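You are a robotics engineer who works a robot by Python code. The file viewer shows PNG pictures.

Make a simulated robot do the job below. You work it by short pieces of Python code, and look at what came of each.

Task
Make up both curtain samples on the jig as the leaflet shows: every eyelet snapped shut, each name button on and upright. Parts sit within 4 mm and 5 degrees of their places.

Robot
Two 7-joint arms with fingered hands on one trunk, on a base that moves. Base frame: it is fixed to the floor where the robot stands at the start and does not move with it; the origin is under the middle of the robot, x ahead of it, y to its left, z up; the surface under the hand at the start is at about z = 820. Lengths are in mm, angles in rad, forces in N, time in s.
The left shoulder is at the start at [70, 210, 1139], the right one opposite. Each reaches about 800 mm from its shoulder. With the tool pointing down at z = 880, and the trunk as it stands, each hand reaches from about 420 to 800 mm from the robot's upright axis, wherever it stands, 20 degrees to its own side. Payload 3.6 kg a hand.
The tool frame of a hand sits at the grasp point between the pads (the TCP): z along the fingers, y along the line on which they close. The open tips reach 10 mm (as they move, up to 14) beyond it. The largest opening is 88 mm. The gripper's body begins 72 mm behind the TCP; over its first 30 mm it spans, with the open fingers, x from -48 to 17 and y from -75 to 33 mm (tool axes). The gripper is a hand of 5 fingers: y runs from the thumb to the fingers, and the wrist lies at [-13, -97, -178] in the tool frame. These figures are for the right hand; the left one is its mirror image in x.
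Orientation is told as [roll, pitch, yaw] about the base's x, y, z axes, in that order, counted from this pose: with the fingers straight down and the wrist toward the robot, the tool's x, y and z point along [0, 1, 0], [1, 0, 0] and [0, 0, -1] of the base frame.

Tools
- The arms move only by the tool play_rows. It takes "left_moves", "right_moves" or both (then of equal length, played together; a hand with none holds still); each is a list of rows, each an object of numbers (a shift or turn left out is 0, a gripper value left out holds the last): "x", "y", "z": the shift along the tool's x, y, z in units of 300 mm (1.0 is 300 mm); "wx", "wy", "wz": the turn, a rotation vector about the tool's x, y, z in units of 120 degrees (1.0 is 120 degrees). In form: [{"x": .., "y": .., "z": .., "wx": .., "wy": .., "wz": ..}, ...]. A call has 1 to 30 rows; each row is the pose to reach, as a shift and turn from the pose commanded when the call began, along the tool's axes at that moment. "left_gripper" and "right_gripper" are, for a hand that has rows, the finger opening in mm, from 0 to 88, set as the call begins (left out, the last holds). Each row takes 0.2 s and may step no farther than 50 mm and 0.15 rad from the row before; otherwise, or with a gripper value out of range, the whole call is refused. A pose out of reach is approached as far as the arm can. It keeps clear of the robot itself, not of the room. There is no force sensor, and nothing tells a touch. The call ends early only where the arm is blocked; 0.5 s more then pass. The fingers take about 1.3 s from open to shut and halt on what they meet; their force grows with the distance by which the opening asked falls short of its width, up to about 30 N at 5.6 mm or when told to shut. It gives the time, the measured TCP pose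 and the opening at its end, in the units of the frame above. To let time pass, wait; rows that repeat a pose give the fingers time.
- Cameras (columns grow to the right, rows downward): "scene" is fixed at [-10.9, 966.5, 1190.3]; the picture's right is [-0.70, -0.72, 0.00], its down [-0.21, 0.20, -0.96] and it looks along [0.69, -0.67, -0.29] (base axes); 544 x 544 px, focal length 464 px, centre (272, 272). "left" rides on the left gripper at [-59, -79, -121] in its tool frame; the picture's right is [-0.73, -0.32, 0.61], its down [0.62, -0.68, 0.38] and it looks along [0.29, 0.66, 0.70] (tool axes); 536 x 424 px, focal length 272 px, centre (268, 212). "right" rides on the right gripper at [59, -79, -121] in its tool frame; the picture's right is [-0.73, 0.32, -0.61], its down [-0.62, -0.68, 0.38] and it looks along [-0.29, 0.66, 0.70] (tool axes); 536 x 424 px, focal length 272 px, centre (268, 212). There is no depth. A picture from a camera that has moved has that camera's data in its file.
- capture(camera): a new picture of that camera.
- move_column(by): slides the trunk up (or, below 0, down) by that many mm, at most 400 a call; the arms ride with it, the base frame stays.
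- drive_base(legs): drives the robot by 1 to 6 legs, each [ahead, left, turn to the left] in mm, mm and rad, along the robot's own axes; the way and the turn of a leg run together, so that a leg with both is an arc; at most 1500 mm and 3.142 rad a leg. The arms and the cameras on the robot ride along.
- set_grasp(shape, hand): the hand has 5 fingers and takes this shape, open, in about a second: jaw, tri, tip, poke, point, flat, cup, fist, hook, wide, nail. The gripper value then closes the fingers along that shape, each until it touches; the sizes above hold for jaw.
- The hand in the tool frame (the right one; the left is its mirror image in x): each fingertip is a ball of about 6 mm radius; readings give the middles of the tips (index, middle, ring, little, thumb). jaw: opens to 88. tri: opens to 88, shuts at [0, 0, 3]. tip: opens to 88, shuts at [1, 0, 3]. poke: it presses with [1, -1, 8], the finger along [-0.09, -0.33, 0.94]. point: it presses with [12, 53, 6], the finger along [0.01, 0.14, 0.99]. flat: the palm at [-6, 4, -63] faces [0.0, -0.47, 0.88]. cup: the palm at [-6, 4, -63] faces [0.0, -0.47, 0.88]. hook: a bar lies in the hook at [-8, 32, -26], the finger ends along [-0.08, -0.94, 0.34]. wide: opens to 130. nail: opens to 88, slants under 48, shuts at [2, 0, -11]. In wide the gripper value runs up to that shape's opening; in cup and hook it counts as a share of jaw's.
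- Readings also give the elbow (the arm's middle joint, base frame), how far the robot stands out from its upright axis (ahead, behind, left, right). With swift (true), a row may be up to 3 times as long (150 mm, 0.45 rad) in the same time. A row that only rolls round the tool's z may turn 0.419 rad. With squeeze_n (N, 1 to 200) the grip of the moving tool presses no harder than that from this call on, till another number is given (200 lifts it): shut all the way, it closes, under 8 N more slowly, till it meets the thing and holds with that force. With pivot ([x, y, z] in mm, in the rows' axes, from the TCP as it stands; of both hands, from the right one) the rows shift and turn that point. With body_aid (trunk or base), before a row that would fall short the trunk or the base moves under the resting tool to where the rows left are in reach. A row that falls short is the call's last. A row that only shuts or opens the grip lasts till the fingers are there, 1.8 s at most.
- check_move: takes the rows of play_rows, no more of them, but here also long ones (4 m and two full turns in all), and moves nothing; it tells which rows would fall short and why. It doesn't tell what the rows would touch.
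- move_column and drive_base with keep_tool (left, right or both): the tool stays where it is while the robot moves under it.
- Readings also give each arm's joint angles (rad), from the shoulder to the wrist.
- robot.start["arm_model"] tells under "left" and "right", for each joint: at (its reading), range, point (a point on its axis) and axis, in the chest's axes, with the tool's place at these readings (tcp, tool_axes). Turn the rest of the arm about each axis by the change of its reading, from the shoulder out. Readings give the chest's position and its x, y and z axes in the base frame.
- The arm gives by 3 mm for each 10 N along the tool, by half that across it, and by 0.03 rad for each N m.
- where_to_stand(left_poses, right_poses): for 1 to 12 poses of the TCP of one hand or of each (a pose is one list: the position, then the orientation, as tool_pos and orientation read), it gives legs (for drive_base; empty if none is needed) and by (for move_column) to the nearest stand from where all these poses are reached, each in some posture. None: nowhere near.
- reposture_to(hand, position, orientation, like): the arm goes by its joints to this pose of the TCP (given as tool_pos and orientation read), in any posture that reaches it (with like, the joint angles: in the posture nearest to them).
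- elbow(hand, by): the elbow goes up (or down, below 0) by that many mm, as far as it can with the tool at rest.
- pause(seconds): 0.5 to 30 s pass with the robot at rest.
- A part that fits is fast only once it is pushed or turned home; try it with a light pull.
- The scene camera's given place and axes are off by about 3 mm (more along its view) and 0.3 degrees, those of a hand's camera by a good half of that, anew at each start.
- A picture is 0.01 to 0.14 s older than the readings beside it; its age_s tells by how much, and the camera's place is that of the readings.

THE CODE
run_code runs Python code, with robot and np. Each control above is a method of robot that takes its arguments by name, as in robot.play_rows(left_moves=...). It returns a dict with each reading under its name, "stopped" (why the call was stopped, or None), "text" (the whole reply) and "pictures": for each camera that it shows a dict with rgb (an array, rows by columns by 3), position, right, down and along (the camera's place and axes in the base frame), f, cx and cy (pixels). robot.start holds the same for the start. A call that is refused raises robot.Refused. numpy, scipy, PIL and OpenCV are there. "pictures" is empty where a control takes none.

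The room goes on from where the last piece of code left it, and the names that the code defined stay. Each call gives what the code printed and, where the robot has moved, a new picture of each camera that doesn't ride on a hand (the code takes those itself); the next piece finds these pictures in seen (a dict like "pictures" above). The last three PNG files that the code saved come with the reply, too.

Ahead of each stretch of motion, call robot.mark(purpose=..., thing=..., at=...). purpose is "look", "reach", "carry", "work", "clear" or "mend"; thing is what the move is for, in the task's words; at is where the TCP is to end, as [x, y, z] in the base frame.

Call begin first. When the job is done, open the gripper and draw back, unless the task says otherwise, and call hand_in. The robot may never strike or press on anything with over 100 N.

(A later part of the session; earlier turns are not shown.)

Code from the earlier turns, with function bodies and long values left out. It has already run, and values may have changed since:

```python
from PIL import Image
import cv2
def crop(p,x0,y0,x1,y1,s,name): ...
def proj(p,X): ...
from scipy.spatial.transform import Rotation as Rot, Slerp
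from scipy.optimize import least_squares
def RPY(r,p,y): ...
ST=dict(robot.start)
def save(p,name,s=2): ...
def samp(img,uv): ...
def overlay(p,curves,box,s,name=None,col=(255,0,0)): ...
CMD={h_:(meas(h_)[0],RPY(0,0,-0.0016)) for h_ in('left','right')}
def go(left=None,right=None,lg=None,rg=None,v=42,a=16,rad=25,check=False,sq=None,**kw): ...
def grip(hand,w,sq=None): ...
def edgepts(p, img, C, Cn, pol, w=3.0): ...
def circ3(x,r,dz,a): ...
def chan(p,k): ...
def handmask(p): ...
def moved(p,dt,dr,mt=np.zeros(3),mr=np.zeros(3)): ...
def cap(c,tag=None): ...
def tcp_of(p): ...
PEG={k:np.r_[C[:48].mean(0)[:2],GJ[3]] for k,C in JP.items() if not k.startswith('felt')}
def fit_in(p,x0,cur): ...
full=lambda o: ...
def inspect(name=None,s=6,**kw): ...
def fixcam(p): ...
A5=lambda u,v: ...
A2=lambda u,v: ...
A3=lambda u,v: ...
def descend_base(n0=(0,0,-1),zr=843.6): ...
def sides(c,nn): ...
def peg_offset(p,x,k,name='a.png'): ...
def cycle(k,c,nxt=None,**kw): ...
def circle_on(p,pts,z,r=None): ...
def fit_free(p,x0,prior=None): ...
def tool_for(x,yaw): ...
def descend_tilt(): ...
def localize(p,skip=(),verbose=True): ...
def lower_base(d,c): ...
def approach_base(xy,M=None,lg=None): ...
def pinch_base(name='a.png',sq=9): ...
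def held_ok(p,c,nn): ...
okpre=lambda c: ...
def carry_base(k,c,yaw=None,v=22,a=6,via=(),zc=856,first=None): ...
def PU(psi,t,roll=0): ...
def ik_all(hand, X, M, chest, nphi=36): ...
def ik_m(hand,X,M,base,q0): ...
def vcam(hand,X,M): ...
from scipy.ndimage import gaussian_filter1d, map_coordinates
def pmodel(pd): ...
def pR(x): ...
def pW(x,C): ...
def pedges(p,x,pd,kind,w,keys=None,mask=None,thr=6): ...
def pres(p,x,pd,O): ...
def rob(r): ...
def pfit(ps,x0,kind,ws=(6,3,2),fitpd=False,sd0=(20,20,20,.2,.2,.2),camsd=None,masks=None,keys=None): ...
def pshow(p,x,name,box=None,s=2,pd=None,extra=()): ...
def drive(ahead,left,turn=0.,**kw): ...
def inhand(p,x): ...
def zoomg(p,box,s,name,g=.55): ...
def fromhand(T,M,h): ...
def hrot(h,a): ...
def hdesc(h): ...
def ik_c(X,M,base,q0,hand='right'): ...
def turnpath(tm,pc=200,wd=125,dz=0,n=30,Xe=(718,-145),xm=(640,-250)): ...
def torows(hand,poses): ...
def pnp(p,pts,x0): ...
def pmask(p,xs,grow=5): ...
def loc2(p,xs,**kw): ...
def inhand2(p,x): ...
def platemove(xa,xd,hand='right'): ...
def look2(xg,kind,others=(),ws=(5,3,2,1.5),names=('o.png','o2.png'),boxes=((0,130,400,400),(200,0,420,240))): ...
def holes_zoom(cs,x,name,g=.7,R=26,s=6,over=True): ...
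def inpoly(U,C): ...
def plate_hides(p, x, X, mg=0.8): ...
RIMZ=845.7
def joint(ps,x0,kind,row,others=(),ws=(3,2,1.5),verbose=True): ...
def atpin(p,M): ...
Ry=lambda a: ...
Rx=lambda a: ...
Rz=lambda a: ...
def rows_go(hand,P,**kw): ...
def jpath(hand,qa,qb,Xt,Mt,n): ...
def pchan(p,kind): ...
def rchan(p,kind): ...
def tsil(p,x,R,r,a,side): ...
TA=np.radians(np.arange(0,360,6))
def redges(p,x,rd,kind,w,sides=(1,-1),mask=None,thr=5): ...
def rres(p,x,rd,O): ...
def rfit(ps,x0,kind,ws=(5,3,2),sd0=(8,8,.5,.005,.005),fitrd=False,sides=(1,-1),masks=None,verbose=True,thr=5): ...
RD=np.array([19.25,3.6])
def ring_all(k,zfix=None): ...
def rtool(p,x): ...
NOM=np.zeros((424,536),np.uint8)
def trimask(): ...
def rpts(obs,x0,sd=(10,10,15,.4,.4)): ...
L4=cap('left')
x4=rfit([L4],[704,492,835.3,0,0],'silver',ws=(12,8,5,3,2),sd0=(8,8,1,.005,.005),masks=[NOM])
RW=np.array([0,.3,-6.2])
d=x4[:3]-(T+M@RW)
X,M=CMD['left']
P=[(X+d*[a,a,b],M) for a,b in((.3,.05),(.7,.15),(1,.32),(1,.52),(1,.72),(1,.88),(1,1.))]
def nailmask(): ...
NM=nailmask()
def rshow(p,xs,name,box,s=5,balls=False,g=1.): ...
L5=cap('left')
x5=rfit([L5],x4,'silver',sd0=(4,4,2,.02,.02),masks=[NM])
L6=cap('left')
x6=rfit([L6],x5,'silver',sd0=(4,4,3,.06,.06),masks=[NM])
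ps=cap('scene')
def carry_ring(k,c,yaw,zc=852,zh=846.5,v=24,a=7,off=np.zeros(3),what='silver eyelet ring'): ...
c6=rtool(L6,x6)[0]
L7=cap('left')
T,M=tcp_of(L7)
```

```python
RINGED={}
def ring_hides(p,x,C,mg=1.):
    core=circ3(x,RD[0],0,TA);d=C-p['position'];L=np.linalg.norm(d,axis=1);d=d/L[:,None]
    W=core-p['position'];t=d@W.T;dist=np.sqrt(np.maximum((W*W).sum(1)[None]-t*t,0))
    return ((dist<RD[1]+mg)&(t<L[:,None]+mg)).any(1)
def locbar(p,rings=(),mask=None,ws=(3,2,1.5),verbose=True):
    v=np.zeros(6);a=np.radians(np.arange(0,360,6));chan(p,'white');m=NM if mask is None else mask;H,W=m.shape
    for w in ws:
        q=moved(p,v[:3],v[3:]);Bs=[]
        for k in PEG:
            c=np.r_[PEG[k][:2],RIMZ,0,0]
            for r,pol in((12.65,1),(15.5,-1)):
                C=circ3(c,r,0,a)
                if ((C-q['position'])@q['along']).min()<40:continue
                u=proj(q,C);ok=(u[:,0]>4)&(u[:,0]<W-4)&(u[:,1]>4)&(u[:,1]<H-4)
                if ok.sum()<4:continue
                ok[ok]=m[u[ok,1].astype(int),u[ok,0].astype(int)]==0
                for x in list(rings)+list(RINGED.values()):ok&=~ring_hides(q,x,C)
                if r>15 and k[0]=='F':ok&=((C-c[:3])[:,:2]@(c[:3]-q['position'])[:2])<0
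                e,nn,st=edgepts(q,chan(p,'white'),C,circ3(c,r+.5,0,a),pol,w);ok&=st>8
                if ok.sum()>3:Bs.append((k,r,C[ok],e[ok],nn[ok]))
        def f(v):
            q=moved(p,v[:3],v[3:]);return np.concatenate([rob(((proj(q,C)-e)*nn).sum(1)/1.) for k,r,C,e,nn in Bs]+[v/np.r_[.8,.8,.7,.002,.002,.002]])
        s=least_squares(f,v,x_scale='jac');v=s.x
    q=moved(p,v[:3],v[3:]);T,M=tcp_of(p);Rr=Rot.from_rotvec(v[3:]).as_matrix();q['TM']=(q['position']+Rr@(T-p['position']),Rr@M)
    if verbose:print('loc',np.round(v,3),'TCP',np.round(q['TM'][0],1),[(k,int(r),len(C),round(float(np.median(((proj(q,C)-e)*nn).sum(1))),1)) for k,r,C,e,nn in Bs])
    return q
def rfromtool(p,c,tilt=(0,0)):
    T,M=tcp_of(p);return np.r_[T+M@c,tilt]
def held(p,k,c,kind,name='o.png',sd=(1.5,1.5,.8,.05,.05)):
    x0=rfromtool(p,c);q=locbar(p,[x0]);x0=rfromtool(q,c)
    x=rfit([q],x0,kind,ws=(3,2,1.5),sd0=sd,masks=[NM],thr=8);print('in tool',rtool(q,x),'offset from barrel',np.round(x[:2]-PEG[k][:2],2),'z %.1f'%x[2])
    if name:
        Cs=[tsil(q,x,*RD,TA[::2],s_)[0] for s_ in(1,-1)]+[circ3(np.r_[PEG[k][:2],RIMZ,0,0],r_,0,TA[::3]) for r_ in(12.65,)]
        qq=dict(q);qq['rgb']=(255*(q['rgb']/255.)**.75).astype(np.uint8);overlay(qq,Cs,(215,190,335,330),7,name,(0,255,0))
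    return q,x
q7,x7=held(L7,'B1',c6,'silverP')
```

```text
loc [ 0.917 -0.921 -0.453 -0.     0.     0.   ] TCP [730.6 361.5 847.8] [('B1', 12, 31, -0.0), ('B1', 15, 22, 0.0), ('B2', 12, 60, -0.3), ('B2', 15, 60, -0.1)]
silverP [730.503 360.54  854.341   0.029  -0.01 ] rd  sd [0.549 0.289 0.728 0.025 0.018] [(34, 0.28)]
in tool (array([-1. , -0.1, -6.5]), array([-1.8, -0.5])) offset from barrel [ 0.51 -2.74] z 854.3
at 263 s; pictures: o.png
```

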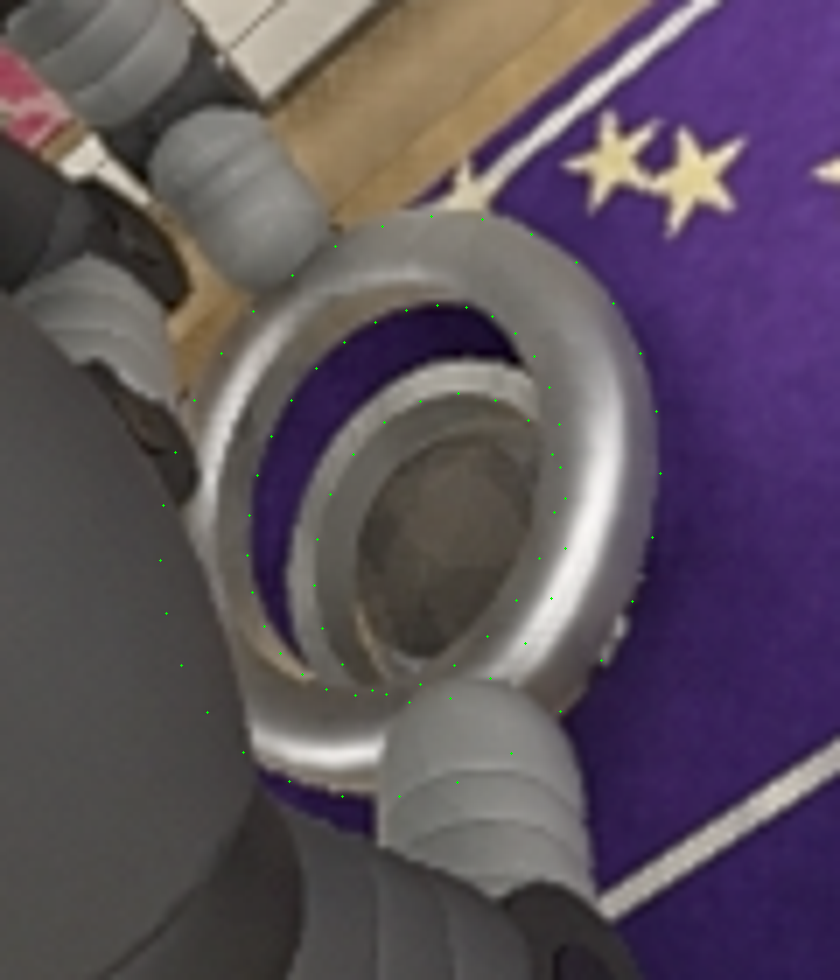

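```python
def vchan(p):
    if '_v' not in p:
        a=p['rgb'].astype(float);r,g,b=a[...,0],a[...,1],a[...,2];s=a.sum(2)+30
        p['_v']=[400*(r-b)/s,500*(g-.5*(r+b))/s,45*np.log(s)]
    return p['_v']
def vedge(p,C,Cn,w):
    u=proj(p,C);t=np.roll(u,-1,0)-np.roll(u,1,0);nn=np.stack([t[:,1],-t[:,0]],1);nn/=np.linalg.norm(nn,axis=1)[:,None];nn*=np.sign((nn*(proj(p,Cn)-u)).sum(1))[:,None]
    s=np.arange(-w,w+.01,.1);P_=u[:,None]+s[None,:,None]*nn[:,None]
    g=np.sqrt(sum((samp(c,P_+.6*nn[:,None])-samp(c,P_-.6*nn[:,None]))**2 for c in vchan(p)));g=gaussian_filter1d(g,3,axis=1,mode='nearest');j=g.argmax(1)
    return u+s[j][:,None]*nn,nn,g.max(1)*((j>0)&(j<len(s)-1))
def redges(p,x,rd,kind,w,sides=(1,-1),mask=None,thr=5):
    H,W=p['rgb'].shape[:2];O=[]
    for sd in sides:
        C,n=tsil(p,x,*rd,TA,sd)
        if ((C-p['position'])@p['along']).min()<30:continue
        u=proj(p,C);ok=(u[:,0]>w+2)&(u[:,0]<W-w-2)&(u[:,1]>w+2)&(u[:,1]<H-w-2)
        m=mask if mask is not None else (handmask(p) if p['cam']!='scene' else np.zeros((H,W)))
        ok[ok]=m[u[ok,1].astype(int),u[ok,0].astype(int)]==0
        if ok.sum()<5:continue
        e,nn,st=vedge(p,C,C+.3*n,w) if kind=='v' else edgepts(p,rchan(p,kind),C,C+.3*n,-1,w);ok&=st>thr
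        O.append((sd,TA[ok],e[ok],nn[ok]))
    return O
for p,x in ((L4,x4),(L5,x5),(L6,x6)):
    xx=rfit([p],x,'v',ws=(2.5,2,1.5),sd0=(2,2,2,.05,.05),masks=[NOM if p is L4 else NM],thr=6,fitrd=True);print(rtool(p,xx))
q7,x7=held(L7,'B1',c6,'v')
```

```text
v [705.563 493.08  835.869  -0.021   0.008] rd [19.386  3.796] sd [0.869 0.68  1.619 0.011 0.012] [(113, 0.21)]
(array([ 4.1,  3.4, 31.4]), array([1. , 0.4]))
v [705.585 495.236 836.109  -0.008   0.005] rd [19.277  3.835] sd [1.011 0.766 1.475 0.017 0.013] [(67, 0.29)]
(array([-0.4,  0.7, -5.8]), array([0.3, 0.3]))
v [705.798 495.113 836.931  -0.011   0.008] rd [19.253  3.762] sd [1.017 0.769 1.471 0.017 0.013] [(66, 0.29)]
(array([-0.4,  0.9, -6.5]), array([0.4, 0.5]))
loc [ 0.917 -0.921 -0.453 -0.     0.     0.   ] TCP [730.6 361.5 847.8] [('B1', 12, 31, -0.0), ('B1', 15, 22, 0.0), ('B2', 12, 60, -0.3), ('B2', 15, 60, -0.1)]
v [731.068 360.513 854.754   0.056   0.055] rd  sd [0.425 0.257 0.62  0.02  0.011] [(47, 0.36)]
in tool (array([-1. ,  0.5, -6.9]), array([-3.4,  3.2])) offset from barrel [ 1.07 -2.76] z 854.8
at 263 s; pictures: o.png
```

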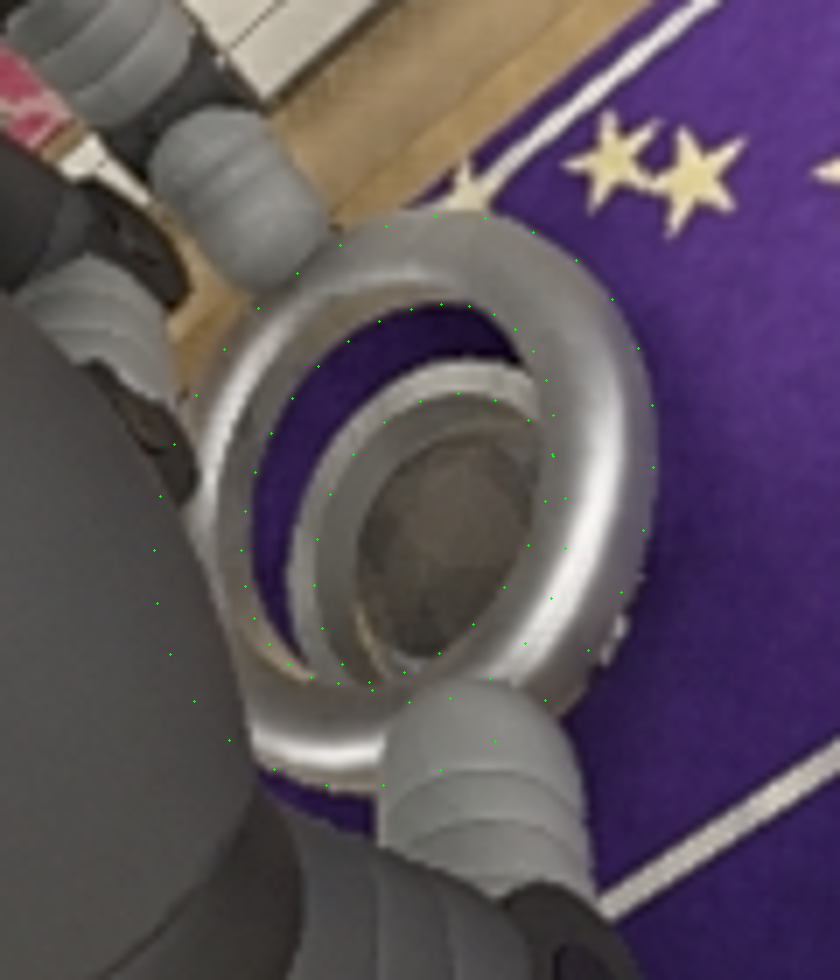

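```python
RD=np.array([19.35,3.9])
q7,x7=held(L7,'B1',c6,'v',None,sd=(1,1,.4,.03,.03))
d=np.r_[PEG['B1'][:2]-x7[:2],0];X,M=CMD['left']
r=rows_go('left',[(X+d+[0,0,-1],M),(X+d+[0,0,-4],M),(X+d+[0,0,-7],M)])
L8=cap('left');q8,x8r=held(L8,'B1',c6,'v',sd=(1,1,.4,.03,.03))
```

```text
loc [ 0.923 -0.921 -0.463 -0.     0.     0.   ] TCP [730.6 361.5 847.8] [('B1', 12, 31, -0.0), ('B1', 15, 21, -0.0), ('B2', 12, 60, -0.3), ('B2', 15, 60, -0.1)]
v [731.231 360.924 854.466   0.013   0.02 ] rd  sd [0.249 0.174 0.347 0.016 0.009] [(57, 0.26)]
in tool (array([-0.6,  0.7, -6.6]), array([-0.9,  1.2])) offset from barrel [ 1.23 -2.35] z 854.5
left at [729.2 365.3 839.9] err [ 0.8 -2.2  0.4] [-0.003  0.001  0.007] w 40.7 [[-1.8, 26.4, -11.0], [6.5, -2.6, -48.7], [21.0, -4.7, -54.8], [31.2, -5.6, -58.9], [-1.3, -25.5, -11.4]] t 263.8
loc [ 0.577 -0.533 -0.951 -0.001  0.001  0.002] TCP [729.6 364.2 840.1] [('B1', 12, 31, -0.3), ('B2', 12, 60, -0.3), ('B2', 15, 60, -0.0)]
v [730.361 363.391 846.809   0.017   0.004] rd  sd [0.243 0.173 0.353 0.016 0.01 ] [(60, 0.31)]
in tool (array([-0.8,  0.8, -6.7]), array([-1.2,  0.2])) offset from barrel [0.36 0.11] z 846.8
at 264 s; pictures: scene, o.png
```

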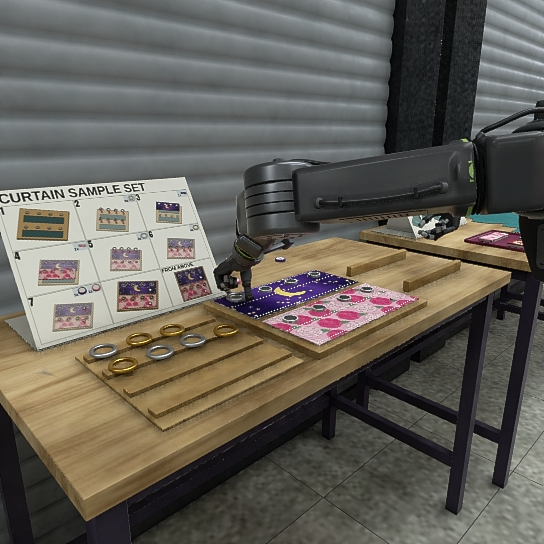

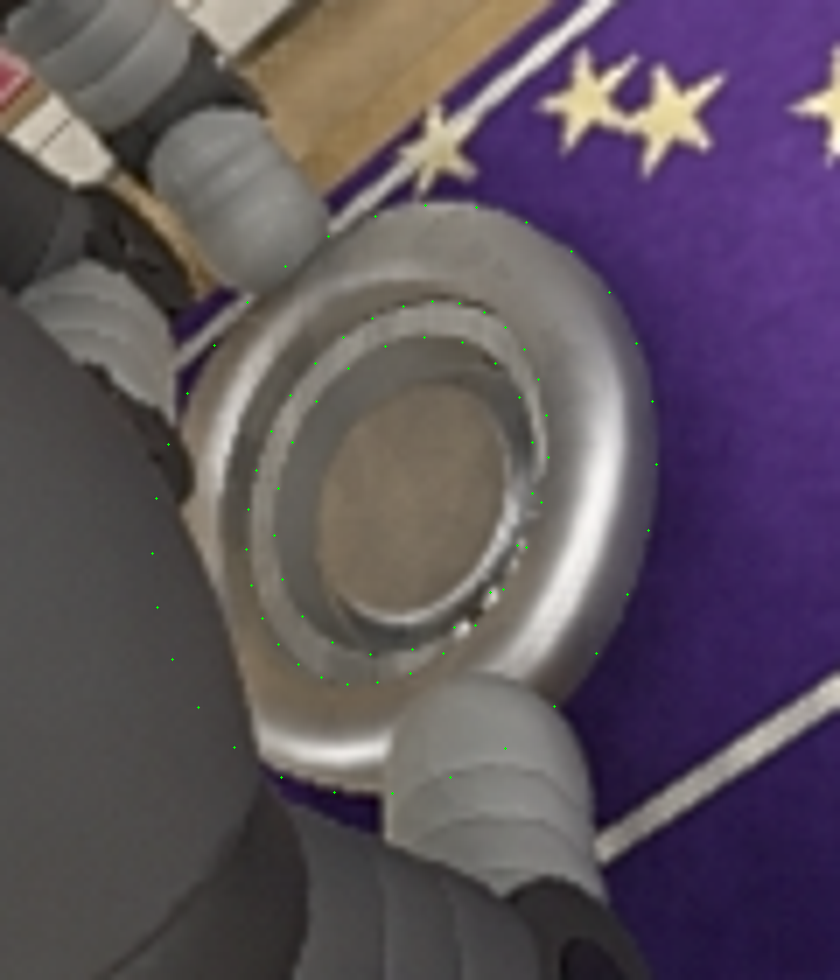

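```python
X,M=CMD['left']
robot.mark(purpose='work',thing='silver eyelet ring',at=list(X+[0,0,-4.5]))
r=rows_go('left',[(X+[0,0,-dz],M) for dz in (.5,2,3.5,4.5)],left_gripper=35,squeeze_n=16)
L9=cap('left');q9,x9r=held(L9,'B1',c6,'v',sd=(1,1,1.5,.04,.04))
```

```text
left at [728.5 364.1 837. ] err [ 0.1 -3.4  2. ] [-0.005  0.003  0.007] w 39.5 [[-1.8, 26.4, -11.0], [7.6, -1.9, -50.1], [21.0, -4.7, -54.8], [31.2, -5.6, -58.9], [-1.2, -25.7, -11.7]] t 265.0
loc [ 1.529 -0.747  0.109 -0.001 -0.     0.001] TCP [729.2 364.4 839.2] [('B1', 12, 38, -0.2), ('B1', 15, 9, 0.3), ('B2', 12, 60, -0.4), ('B2', 15, 60, -0.1)]
v [729.883 363.085 846.408  -0.047   0.054] rd  sd [0.389 0.259 0.574 0.017 0.013] [(53, 0.3)]
in tool (array([-1.4,  0.6, -7.2]), array([2.4, 3.1])) offset from barrel [-0.11 -0.19] z 846.4
at 265 s; pictures: scene, o.png
```

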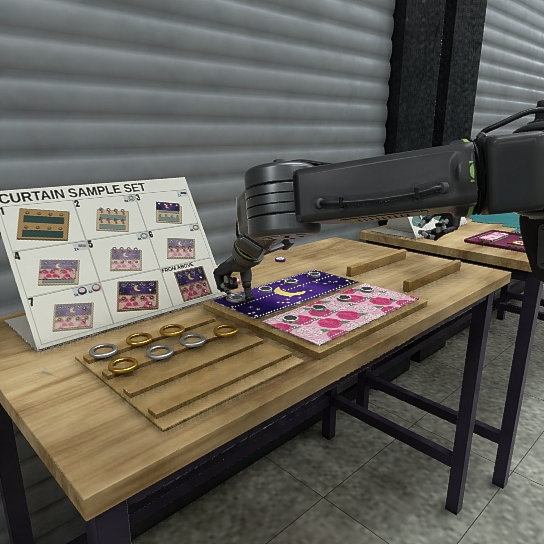

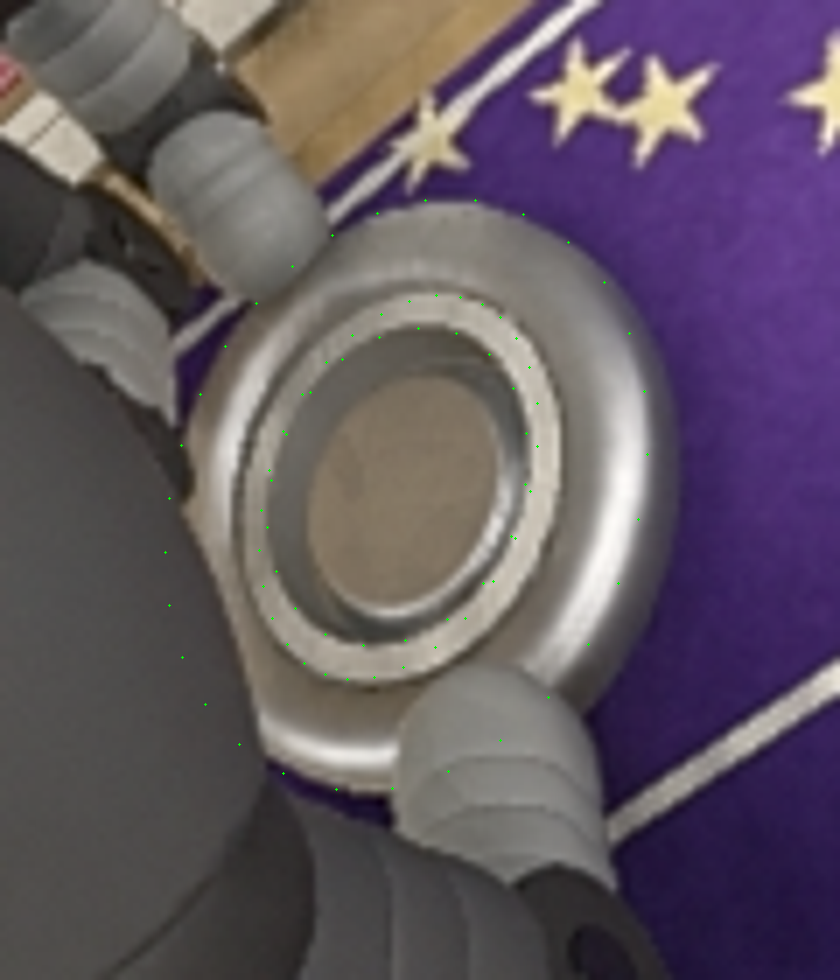

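```python
def seated(q,k,z0=844.5,name='o.png',mask=None,g=.75,R=62,s=7):
    best=None;m=NM if mask is None else mask
    for z in (843,844.5,846,847.5):
        for tx in (-.08,0,.08):
          for ty in (-.08,0,.08):
            x=np.r_[PEG[k][:2],z,tx,ty];C,n=tsil(q,x,*RD,TA,1);u=proj(q,C);ok=m[u[:,1].astype(int).clip(0,423),u[:,0].astype(int).clip(0,535)]==0
            e,nn,st=vedge(q,C,C+.3*n,1.2);sc=np.minimum(st[ok],40).mean()
            if best is None or sc>best[0]:best=(sc,x)
    x=rfit([q],best[1],'v',ws=(2.5,2,1.5),sd0=(.3,.3,3,.1,.1),sides=(1,),masks=[m],thr=8,verbose=False)
    print(k,'ring off',np.round(x[:2]-PEG[k][:2],1),'z %.2f'%x[2],'tilt deg',np.round(np.degrees(x[3:]),1),'score %.0f'%best[0])
    if name:
        c=proj(q,x[:3]).astype(int);qq=dict(q);qq['rgb']=(255*(q['rgb']/255.)**g).astype(np.uint8)
        overlay(qq,[tsil(q,x,*RD,TA[::2],1)[0],circ3(np.r_[PEG[k][:2],RIMZ,0,0],12.65,0,TA[::3])],(c[0]-R,c[1]-R,c[0]+R,c[1]+R),s,name,(0,255,0))
    return x
xs9=seated(q9,'B1');xs8=seated(q8,'B1',name=None)
ps=cap('scene');rshow(ps,[],'o2.png',(205,265,275,325),14,g=.7);
pr=cap('right');u=proj(pr,np.r_[PEG['B1'][:2],845]).astype(int);rshow(pr,[],'o3.png',(u[0]-35,u[1]-30,u[0]+35,u[1]+30),14,g=.7);
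```

```text
B1 ring off [ 0.  -0.1] z 844.47 tilt deg [ 2.8 -6.8] score 37
B1 ring off [ 0.1 -0.2] z 847.74 tilt deg [ 1.3 -3. ] score 37
at 265 s; pictures: o.png, o2.png, o3.png
```

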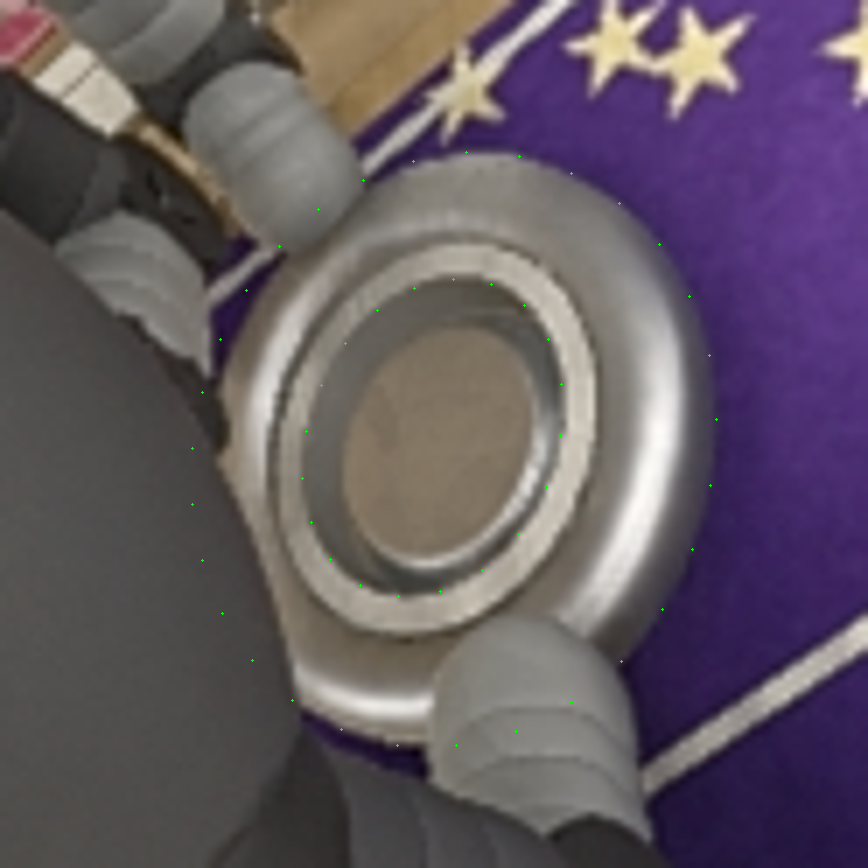

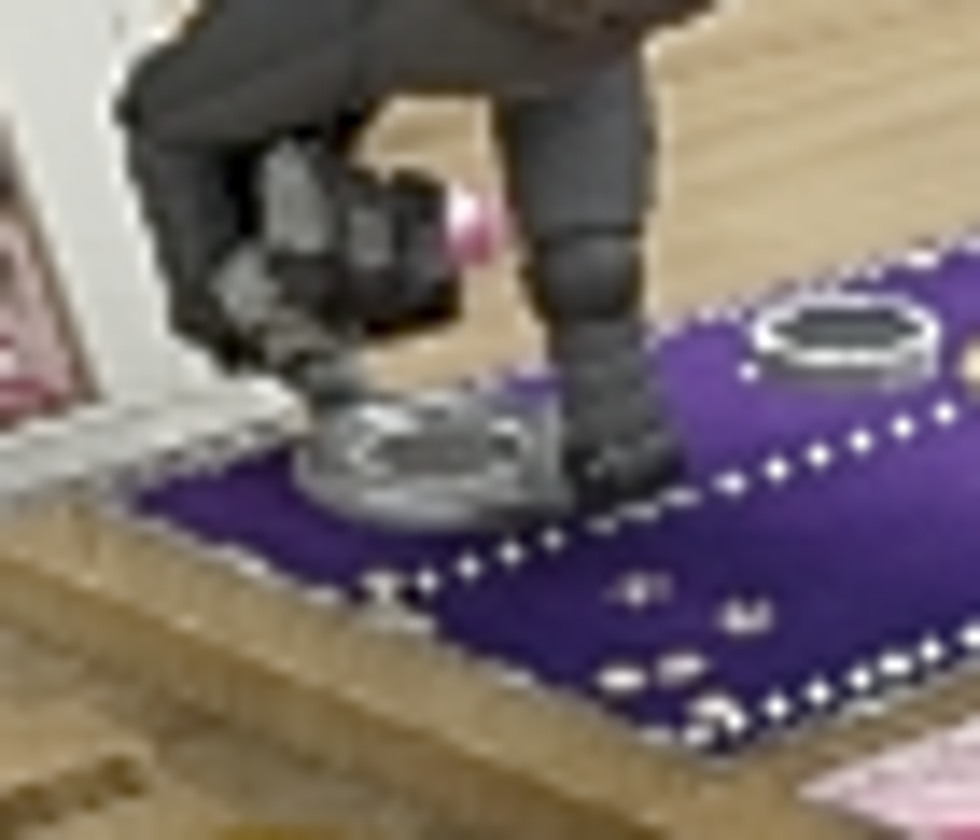

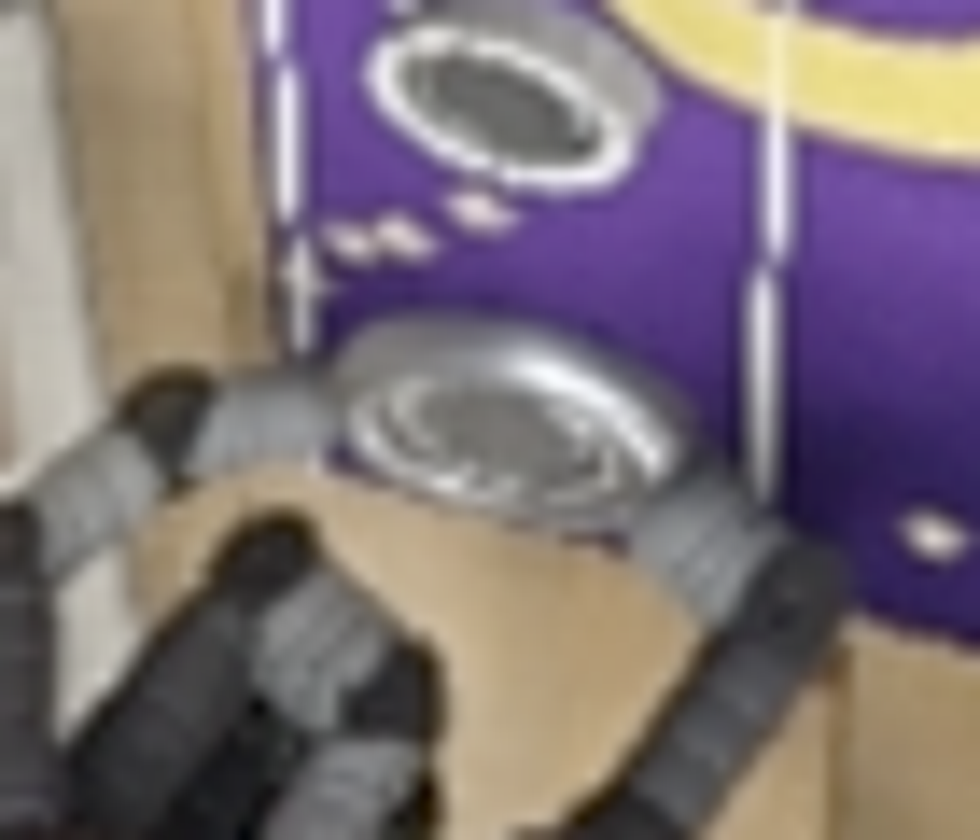

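```python
X,M=CMD['left']
robot.mark(purpose='work',thing='silver eyelet ring',at=list(X+[0,0,13]))
r=rows_go('left',[(X+[0,0,dz],M) for dz in (1,2.5,6,11,14.5)],left_gripper=48)
L10=cap('left');q10=locbar(L10,[xs9]);xs10=seated(q10,'B1')
ps=cap('scene');rshow(ps,[],'o2.png',(205,265,275,325),14,g=.7);
pr=cap('right');u=proj(pr,np.r_[PEG['B1'][:2],845]).astype(int);rshow(pr,[],'o3.png',(u[0]-35,u[1]-30,u[0]+35,u[1]+30),14,g=.7);
```

```text
left at [729.  365.  849.8] err [ 0.6 -2.5  0.3] [-0.005  0.001  0.007] w 47.8 [[-0.1, 30.0, -11.6], [7.3, -2.7, -39.6], [21.7, -5.0, -47.6], [30.0, -7.1, -52.9], [-0.2, -30.0, -11.0]] t 266.6
loc [ 0.746 -1.487  0.041 -0.002  0.     0.001] TCP [729.6 364.1 850.6] [('B1', 12, 56, -0.3), ('B1', 15, 15, 0.0), ('B2', 12, 60, -0.3), ('B2', 15, 60, -0.1)]
B1 ring off [ 0.1 -0.3] z 842.52 tilt deg [-0.7 -0.8] score 40
at 267 s; pictures: scene, o.png, o2.png, o3.png
```

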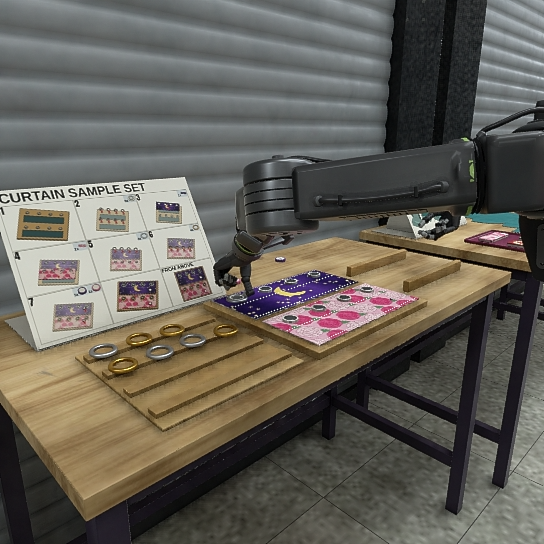

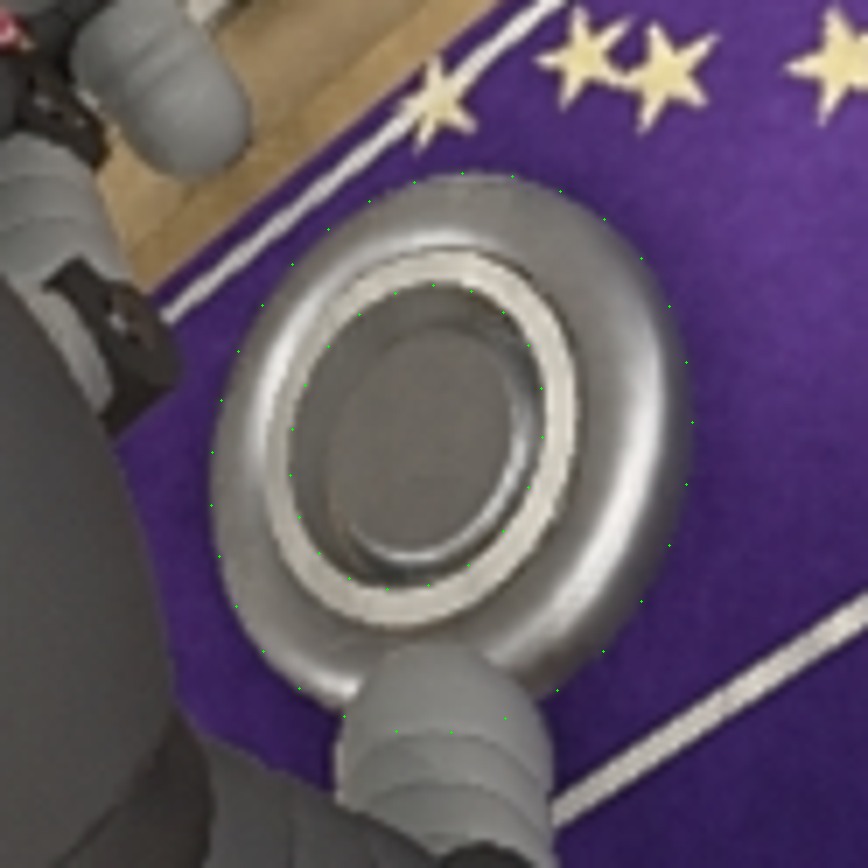

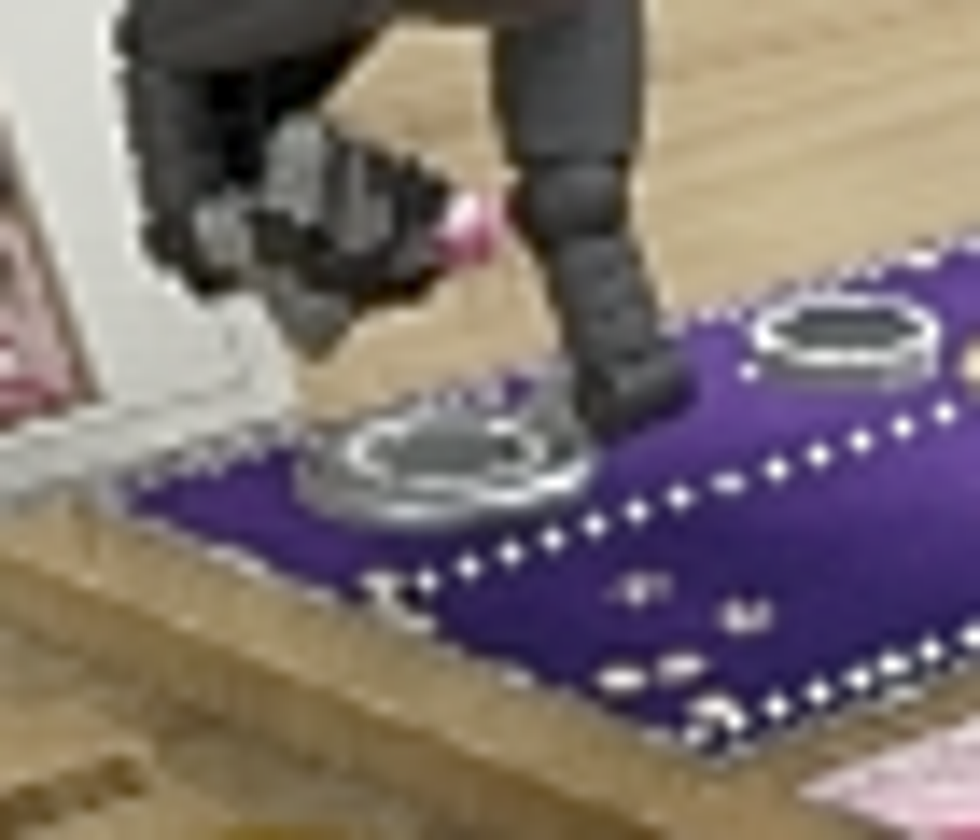

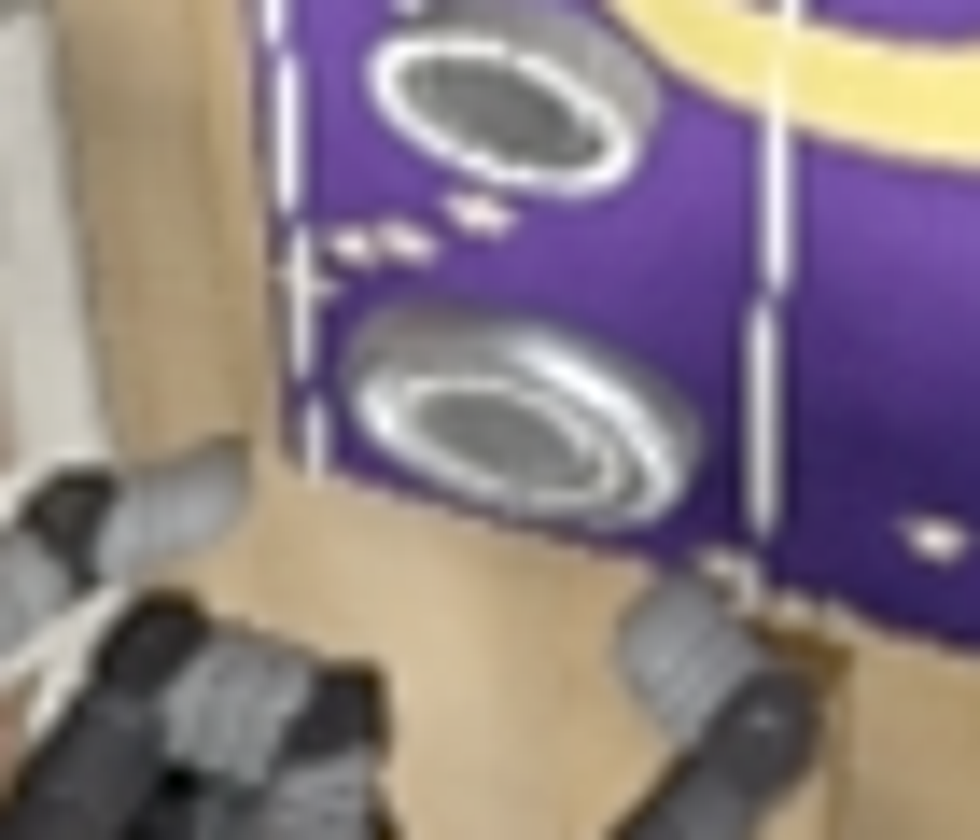

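```python
X,M=CMD['left'];T,_=tcp_of(q10);dxy=np.r_[PEG['B1'][:2]-(T+M@[0,.3,0])[:2],0];print(dxy)
robot.mark(purpose='work',thing='silver eyelet ring',at=list(X+dxy+[0,0,-7]))
r=rows_go('left',[(X+dxy*a+[0,0,-dz],M) for a,dz in ((.5,1),(1,4),(1,7.5),(1,11),(1,14),(1,17))],left_gripper=34)
L11=cap('left');q11=locbar(L11,[xs10]);xs11=seated(q11,'B1')
ps=cap('scene');rshow(ps,[],'o2.png',(205,265,275,325),14,g=.7);
pr=cap('right');u=proj(pr,np.r_[PEG['B1'][:2],845]).astype(int);rshow(pr,[],'o3.png',(u[0]-35,u[1]-30,u[0]+35,u[1]+30),14,g=.7);print(ST['chest position'])
```

```text
[ 0.081 -0.856  0.   ]
left at [729.  364.5 839.9] err [ 0.6 -2.2  7.4] [-0.006 -0.005  0.005] w 34.6 [[-1.7, 20.5, -12.0], [7.3, -2.7, -39.6], [20.9, -5.4, -47.1], [31.1, -8.0, -52.1], [-0.5, -22.4, -13.8]] t 268.5
loc [-0.508 -0.571  0.695 -0.     0.001  0.001] TCP [729.5 363.  841.1] [('B1', 12, 43, -0.4), ('B1', 15, 32, 0.0), ('B2', 12, 60, -0.4), ('B2', 15, 60, -0.1)]
B1 ring off [ 0.1 -0.2] z 842.53 tilt deg [ 0.2 -2. ] score 36
[71.7, 188.1, 1156.7]
at 268 s; pictures: scene, o.png, o2.png, o3.png
```

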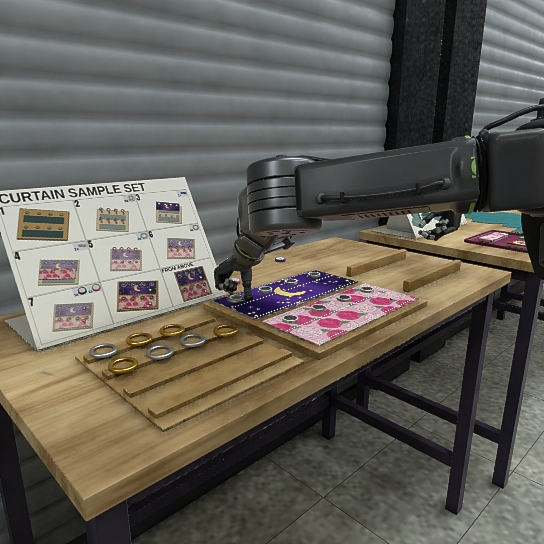

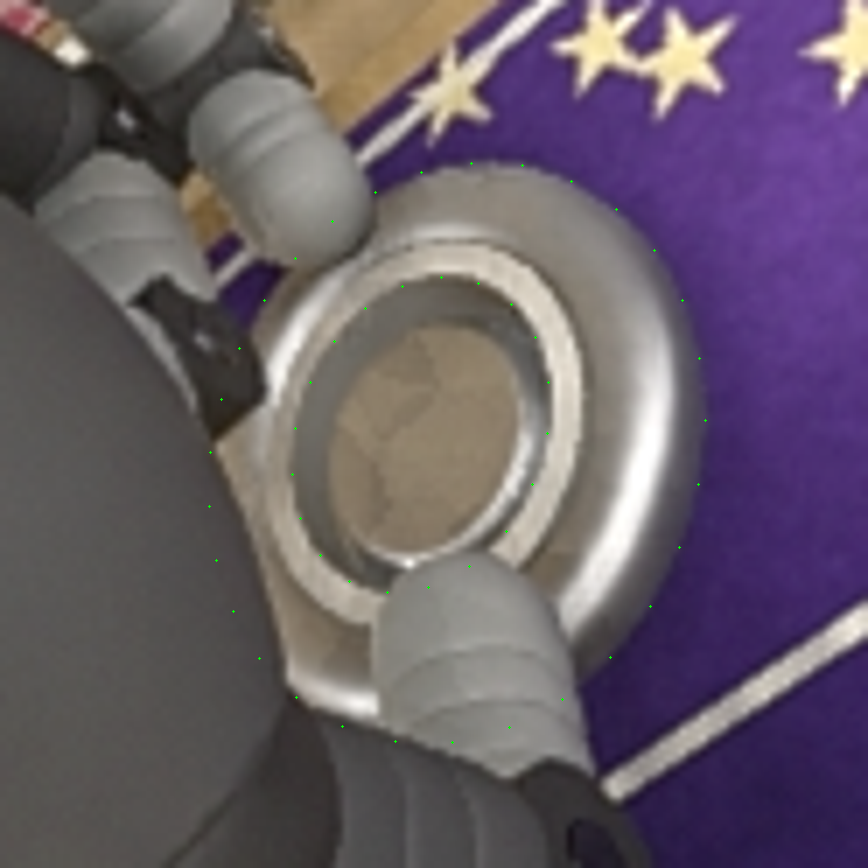

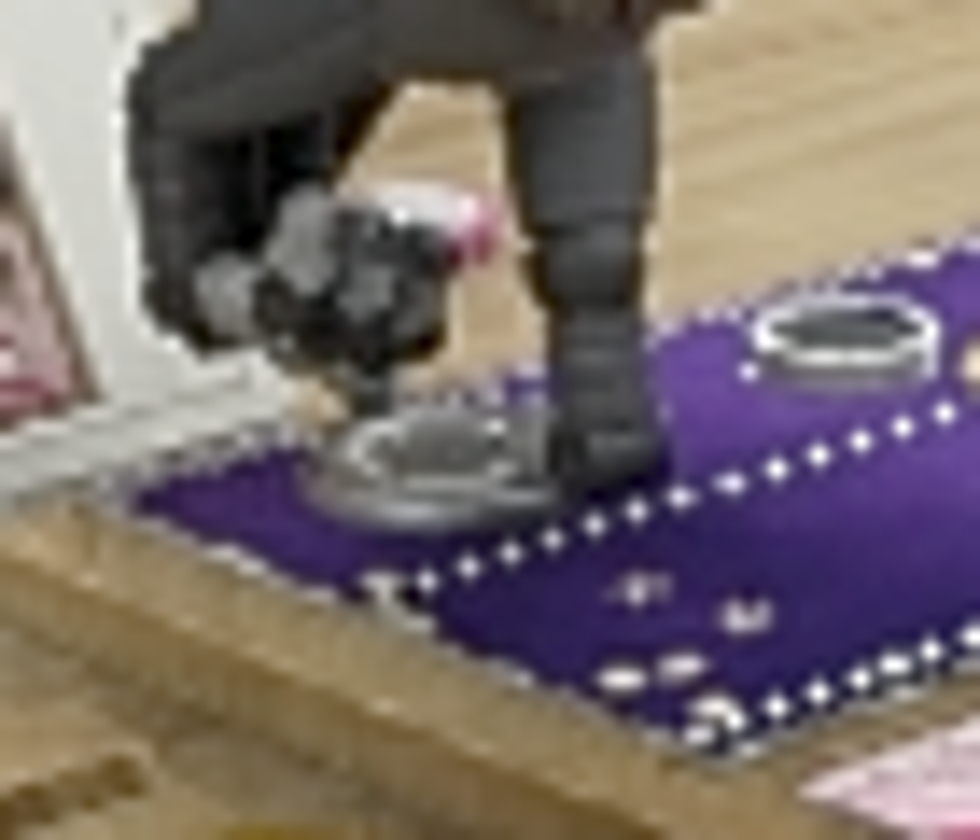

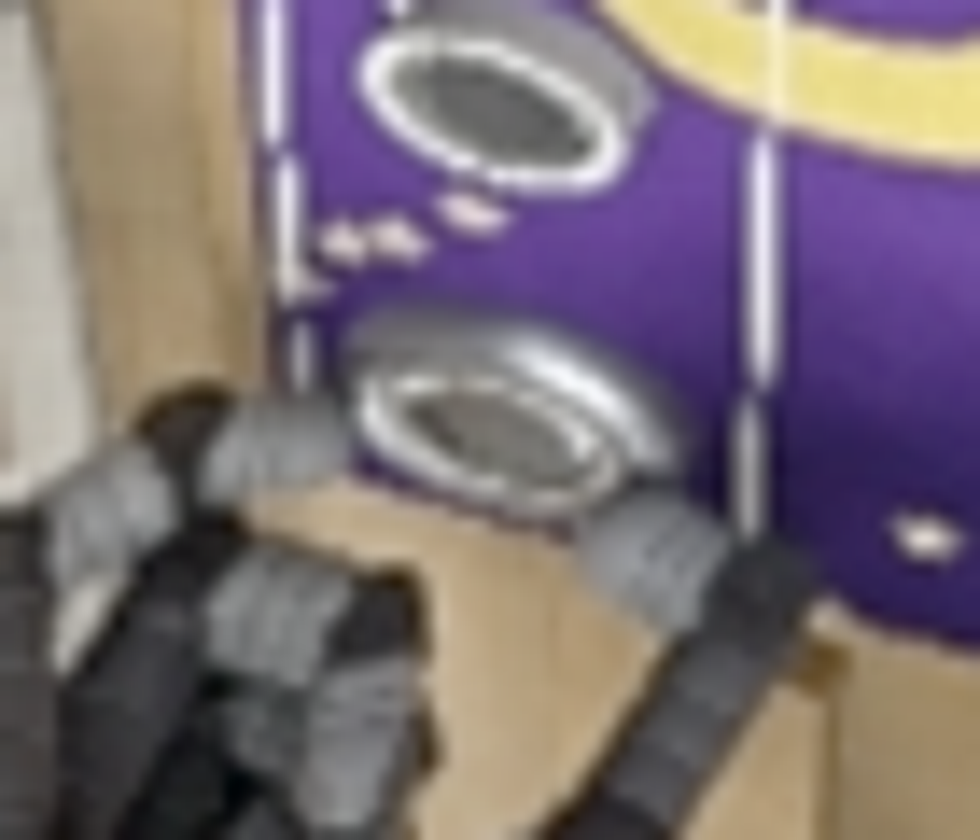

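```python
X,M=CMD['left'];print(X)
robot.mark(purpose='work',thing='silver eyelet ring',at=[X[0],X[1],840])
at=lambda z,X=X,M=M:(np.r_[X[:2],z],M)
r=rows_go('left',[at(z) for z in (838,843,845)])
r=rows_go('left',[at(z) for z in (844.5,843,839.5,837,836)],left_gripper=49)
LA=cap('left');RA=cap('right');SA=cap('scene')
r=grip('left',37,8)
r=rows_go('left',[at(z) for z in (838,840)])
LB=cap('left');RB=cap('right');SB=cap('scene')
qa=locbar(LA,[xs10]);qb=locbar(LB,[xs10]);seated(qa,'B1',name=None);seated(qb,'B1',name=None)
def side(ps_,box,s,name,g=.75):
    Image.fromarray(np.hstack([cv2.resize((255*(p['rgb']/255.)**g).astype(np.uint8)[box[1]:box[3],box[0]:box[2]],None,fx=s,fy=s,interpolation=cv2.INTER_CUBIC) for p in ps_])).save(name)
side([LA,LB],(215,190,335,330),5.5,'o.png');side([SA,SB],(205,265,275,325),9,'o2.png');side([RA,RB],(u[0]-35,u[1]-40,u[0]+35,u[1]+30),9,'o3.png')
```

```text
[728.445 366.674 832.5  ]
left at [728.9 364.8 844.7] err [ 0.5 -1.9 -0.3] [-0.005 -0.001  0.008] w 33.6 [[-1.5, 23.5, -9.9], [7.3, -2.7, -39.6], [19.9, -6.8, -47.1], [30.2, -6.6, -52.0], [-0.9, -24.1, -11.0]] t 270.3
left at [728.  364.3 836.1] err [-0.4 -2.4  0.1] [-0.005 -0.001  0.008] w 49.0 [[-0.7, 29.5, -9.4], [7.3, -2.7, -39.6], [19.9, -6.8, -47.1], [30.2, -6.6, -52.0], [-0.3, -31.2, -9.2]] t 272.1
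left w 40.3 [[-0.6, 26.7, -11.2], [7.6, -3.1, -45.6], [21.3, -5.2, -51.6], [30.0, -7.7, -55.5], [-0.7, -26.3, -11.2]] [728.1, 364.5, 835.9] t 273.4
left at [728.1 364.9 840.1] err [-0.3 -1.8  0.1] [-0.007 -0.001  0.008] w 40.2 [[-0.6, 26.7, -11.2], [7.8, -2.3, -48.4], [20.6, -4.6, -53.7], [30.9, -6.3, -59.2], [-0.7, -26.3, -11.2]] t 274.3
loc [ 0.227 -0.655  1.1    0.     0.     0.   ] TCP [728.9 364.4 838.2] [('B1', 12, 47, -0.3), ('B1', 15, 41, -0.0), ('B2', 12, 60, -0.3), ('B2', 15, 60, -0.1)]
loc [ 0.793 -0.241  0.988 -0.004 -0.001  0.007] TCP [728.6 364.4 840. ] [('B1', 12, 50, -0.4), ('B1', 15, 40, 0.1), ('B2', 12, 60, -0.4), ('B2', 15, 60, -0.1)]
B1 ring off [ 0.  -0.1] z 842.62 tilt deg [ 0.7 -1.6] score 37
B1 ring off [ 0.1 -0.3] z 842.97 tilt deg [ 0.3 -2.1] score 40
at 274 s; pictures: scene, o.png, o2.png, o3.png
```

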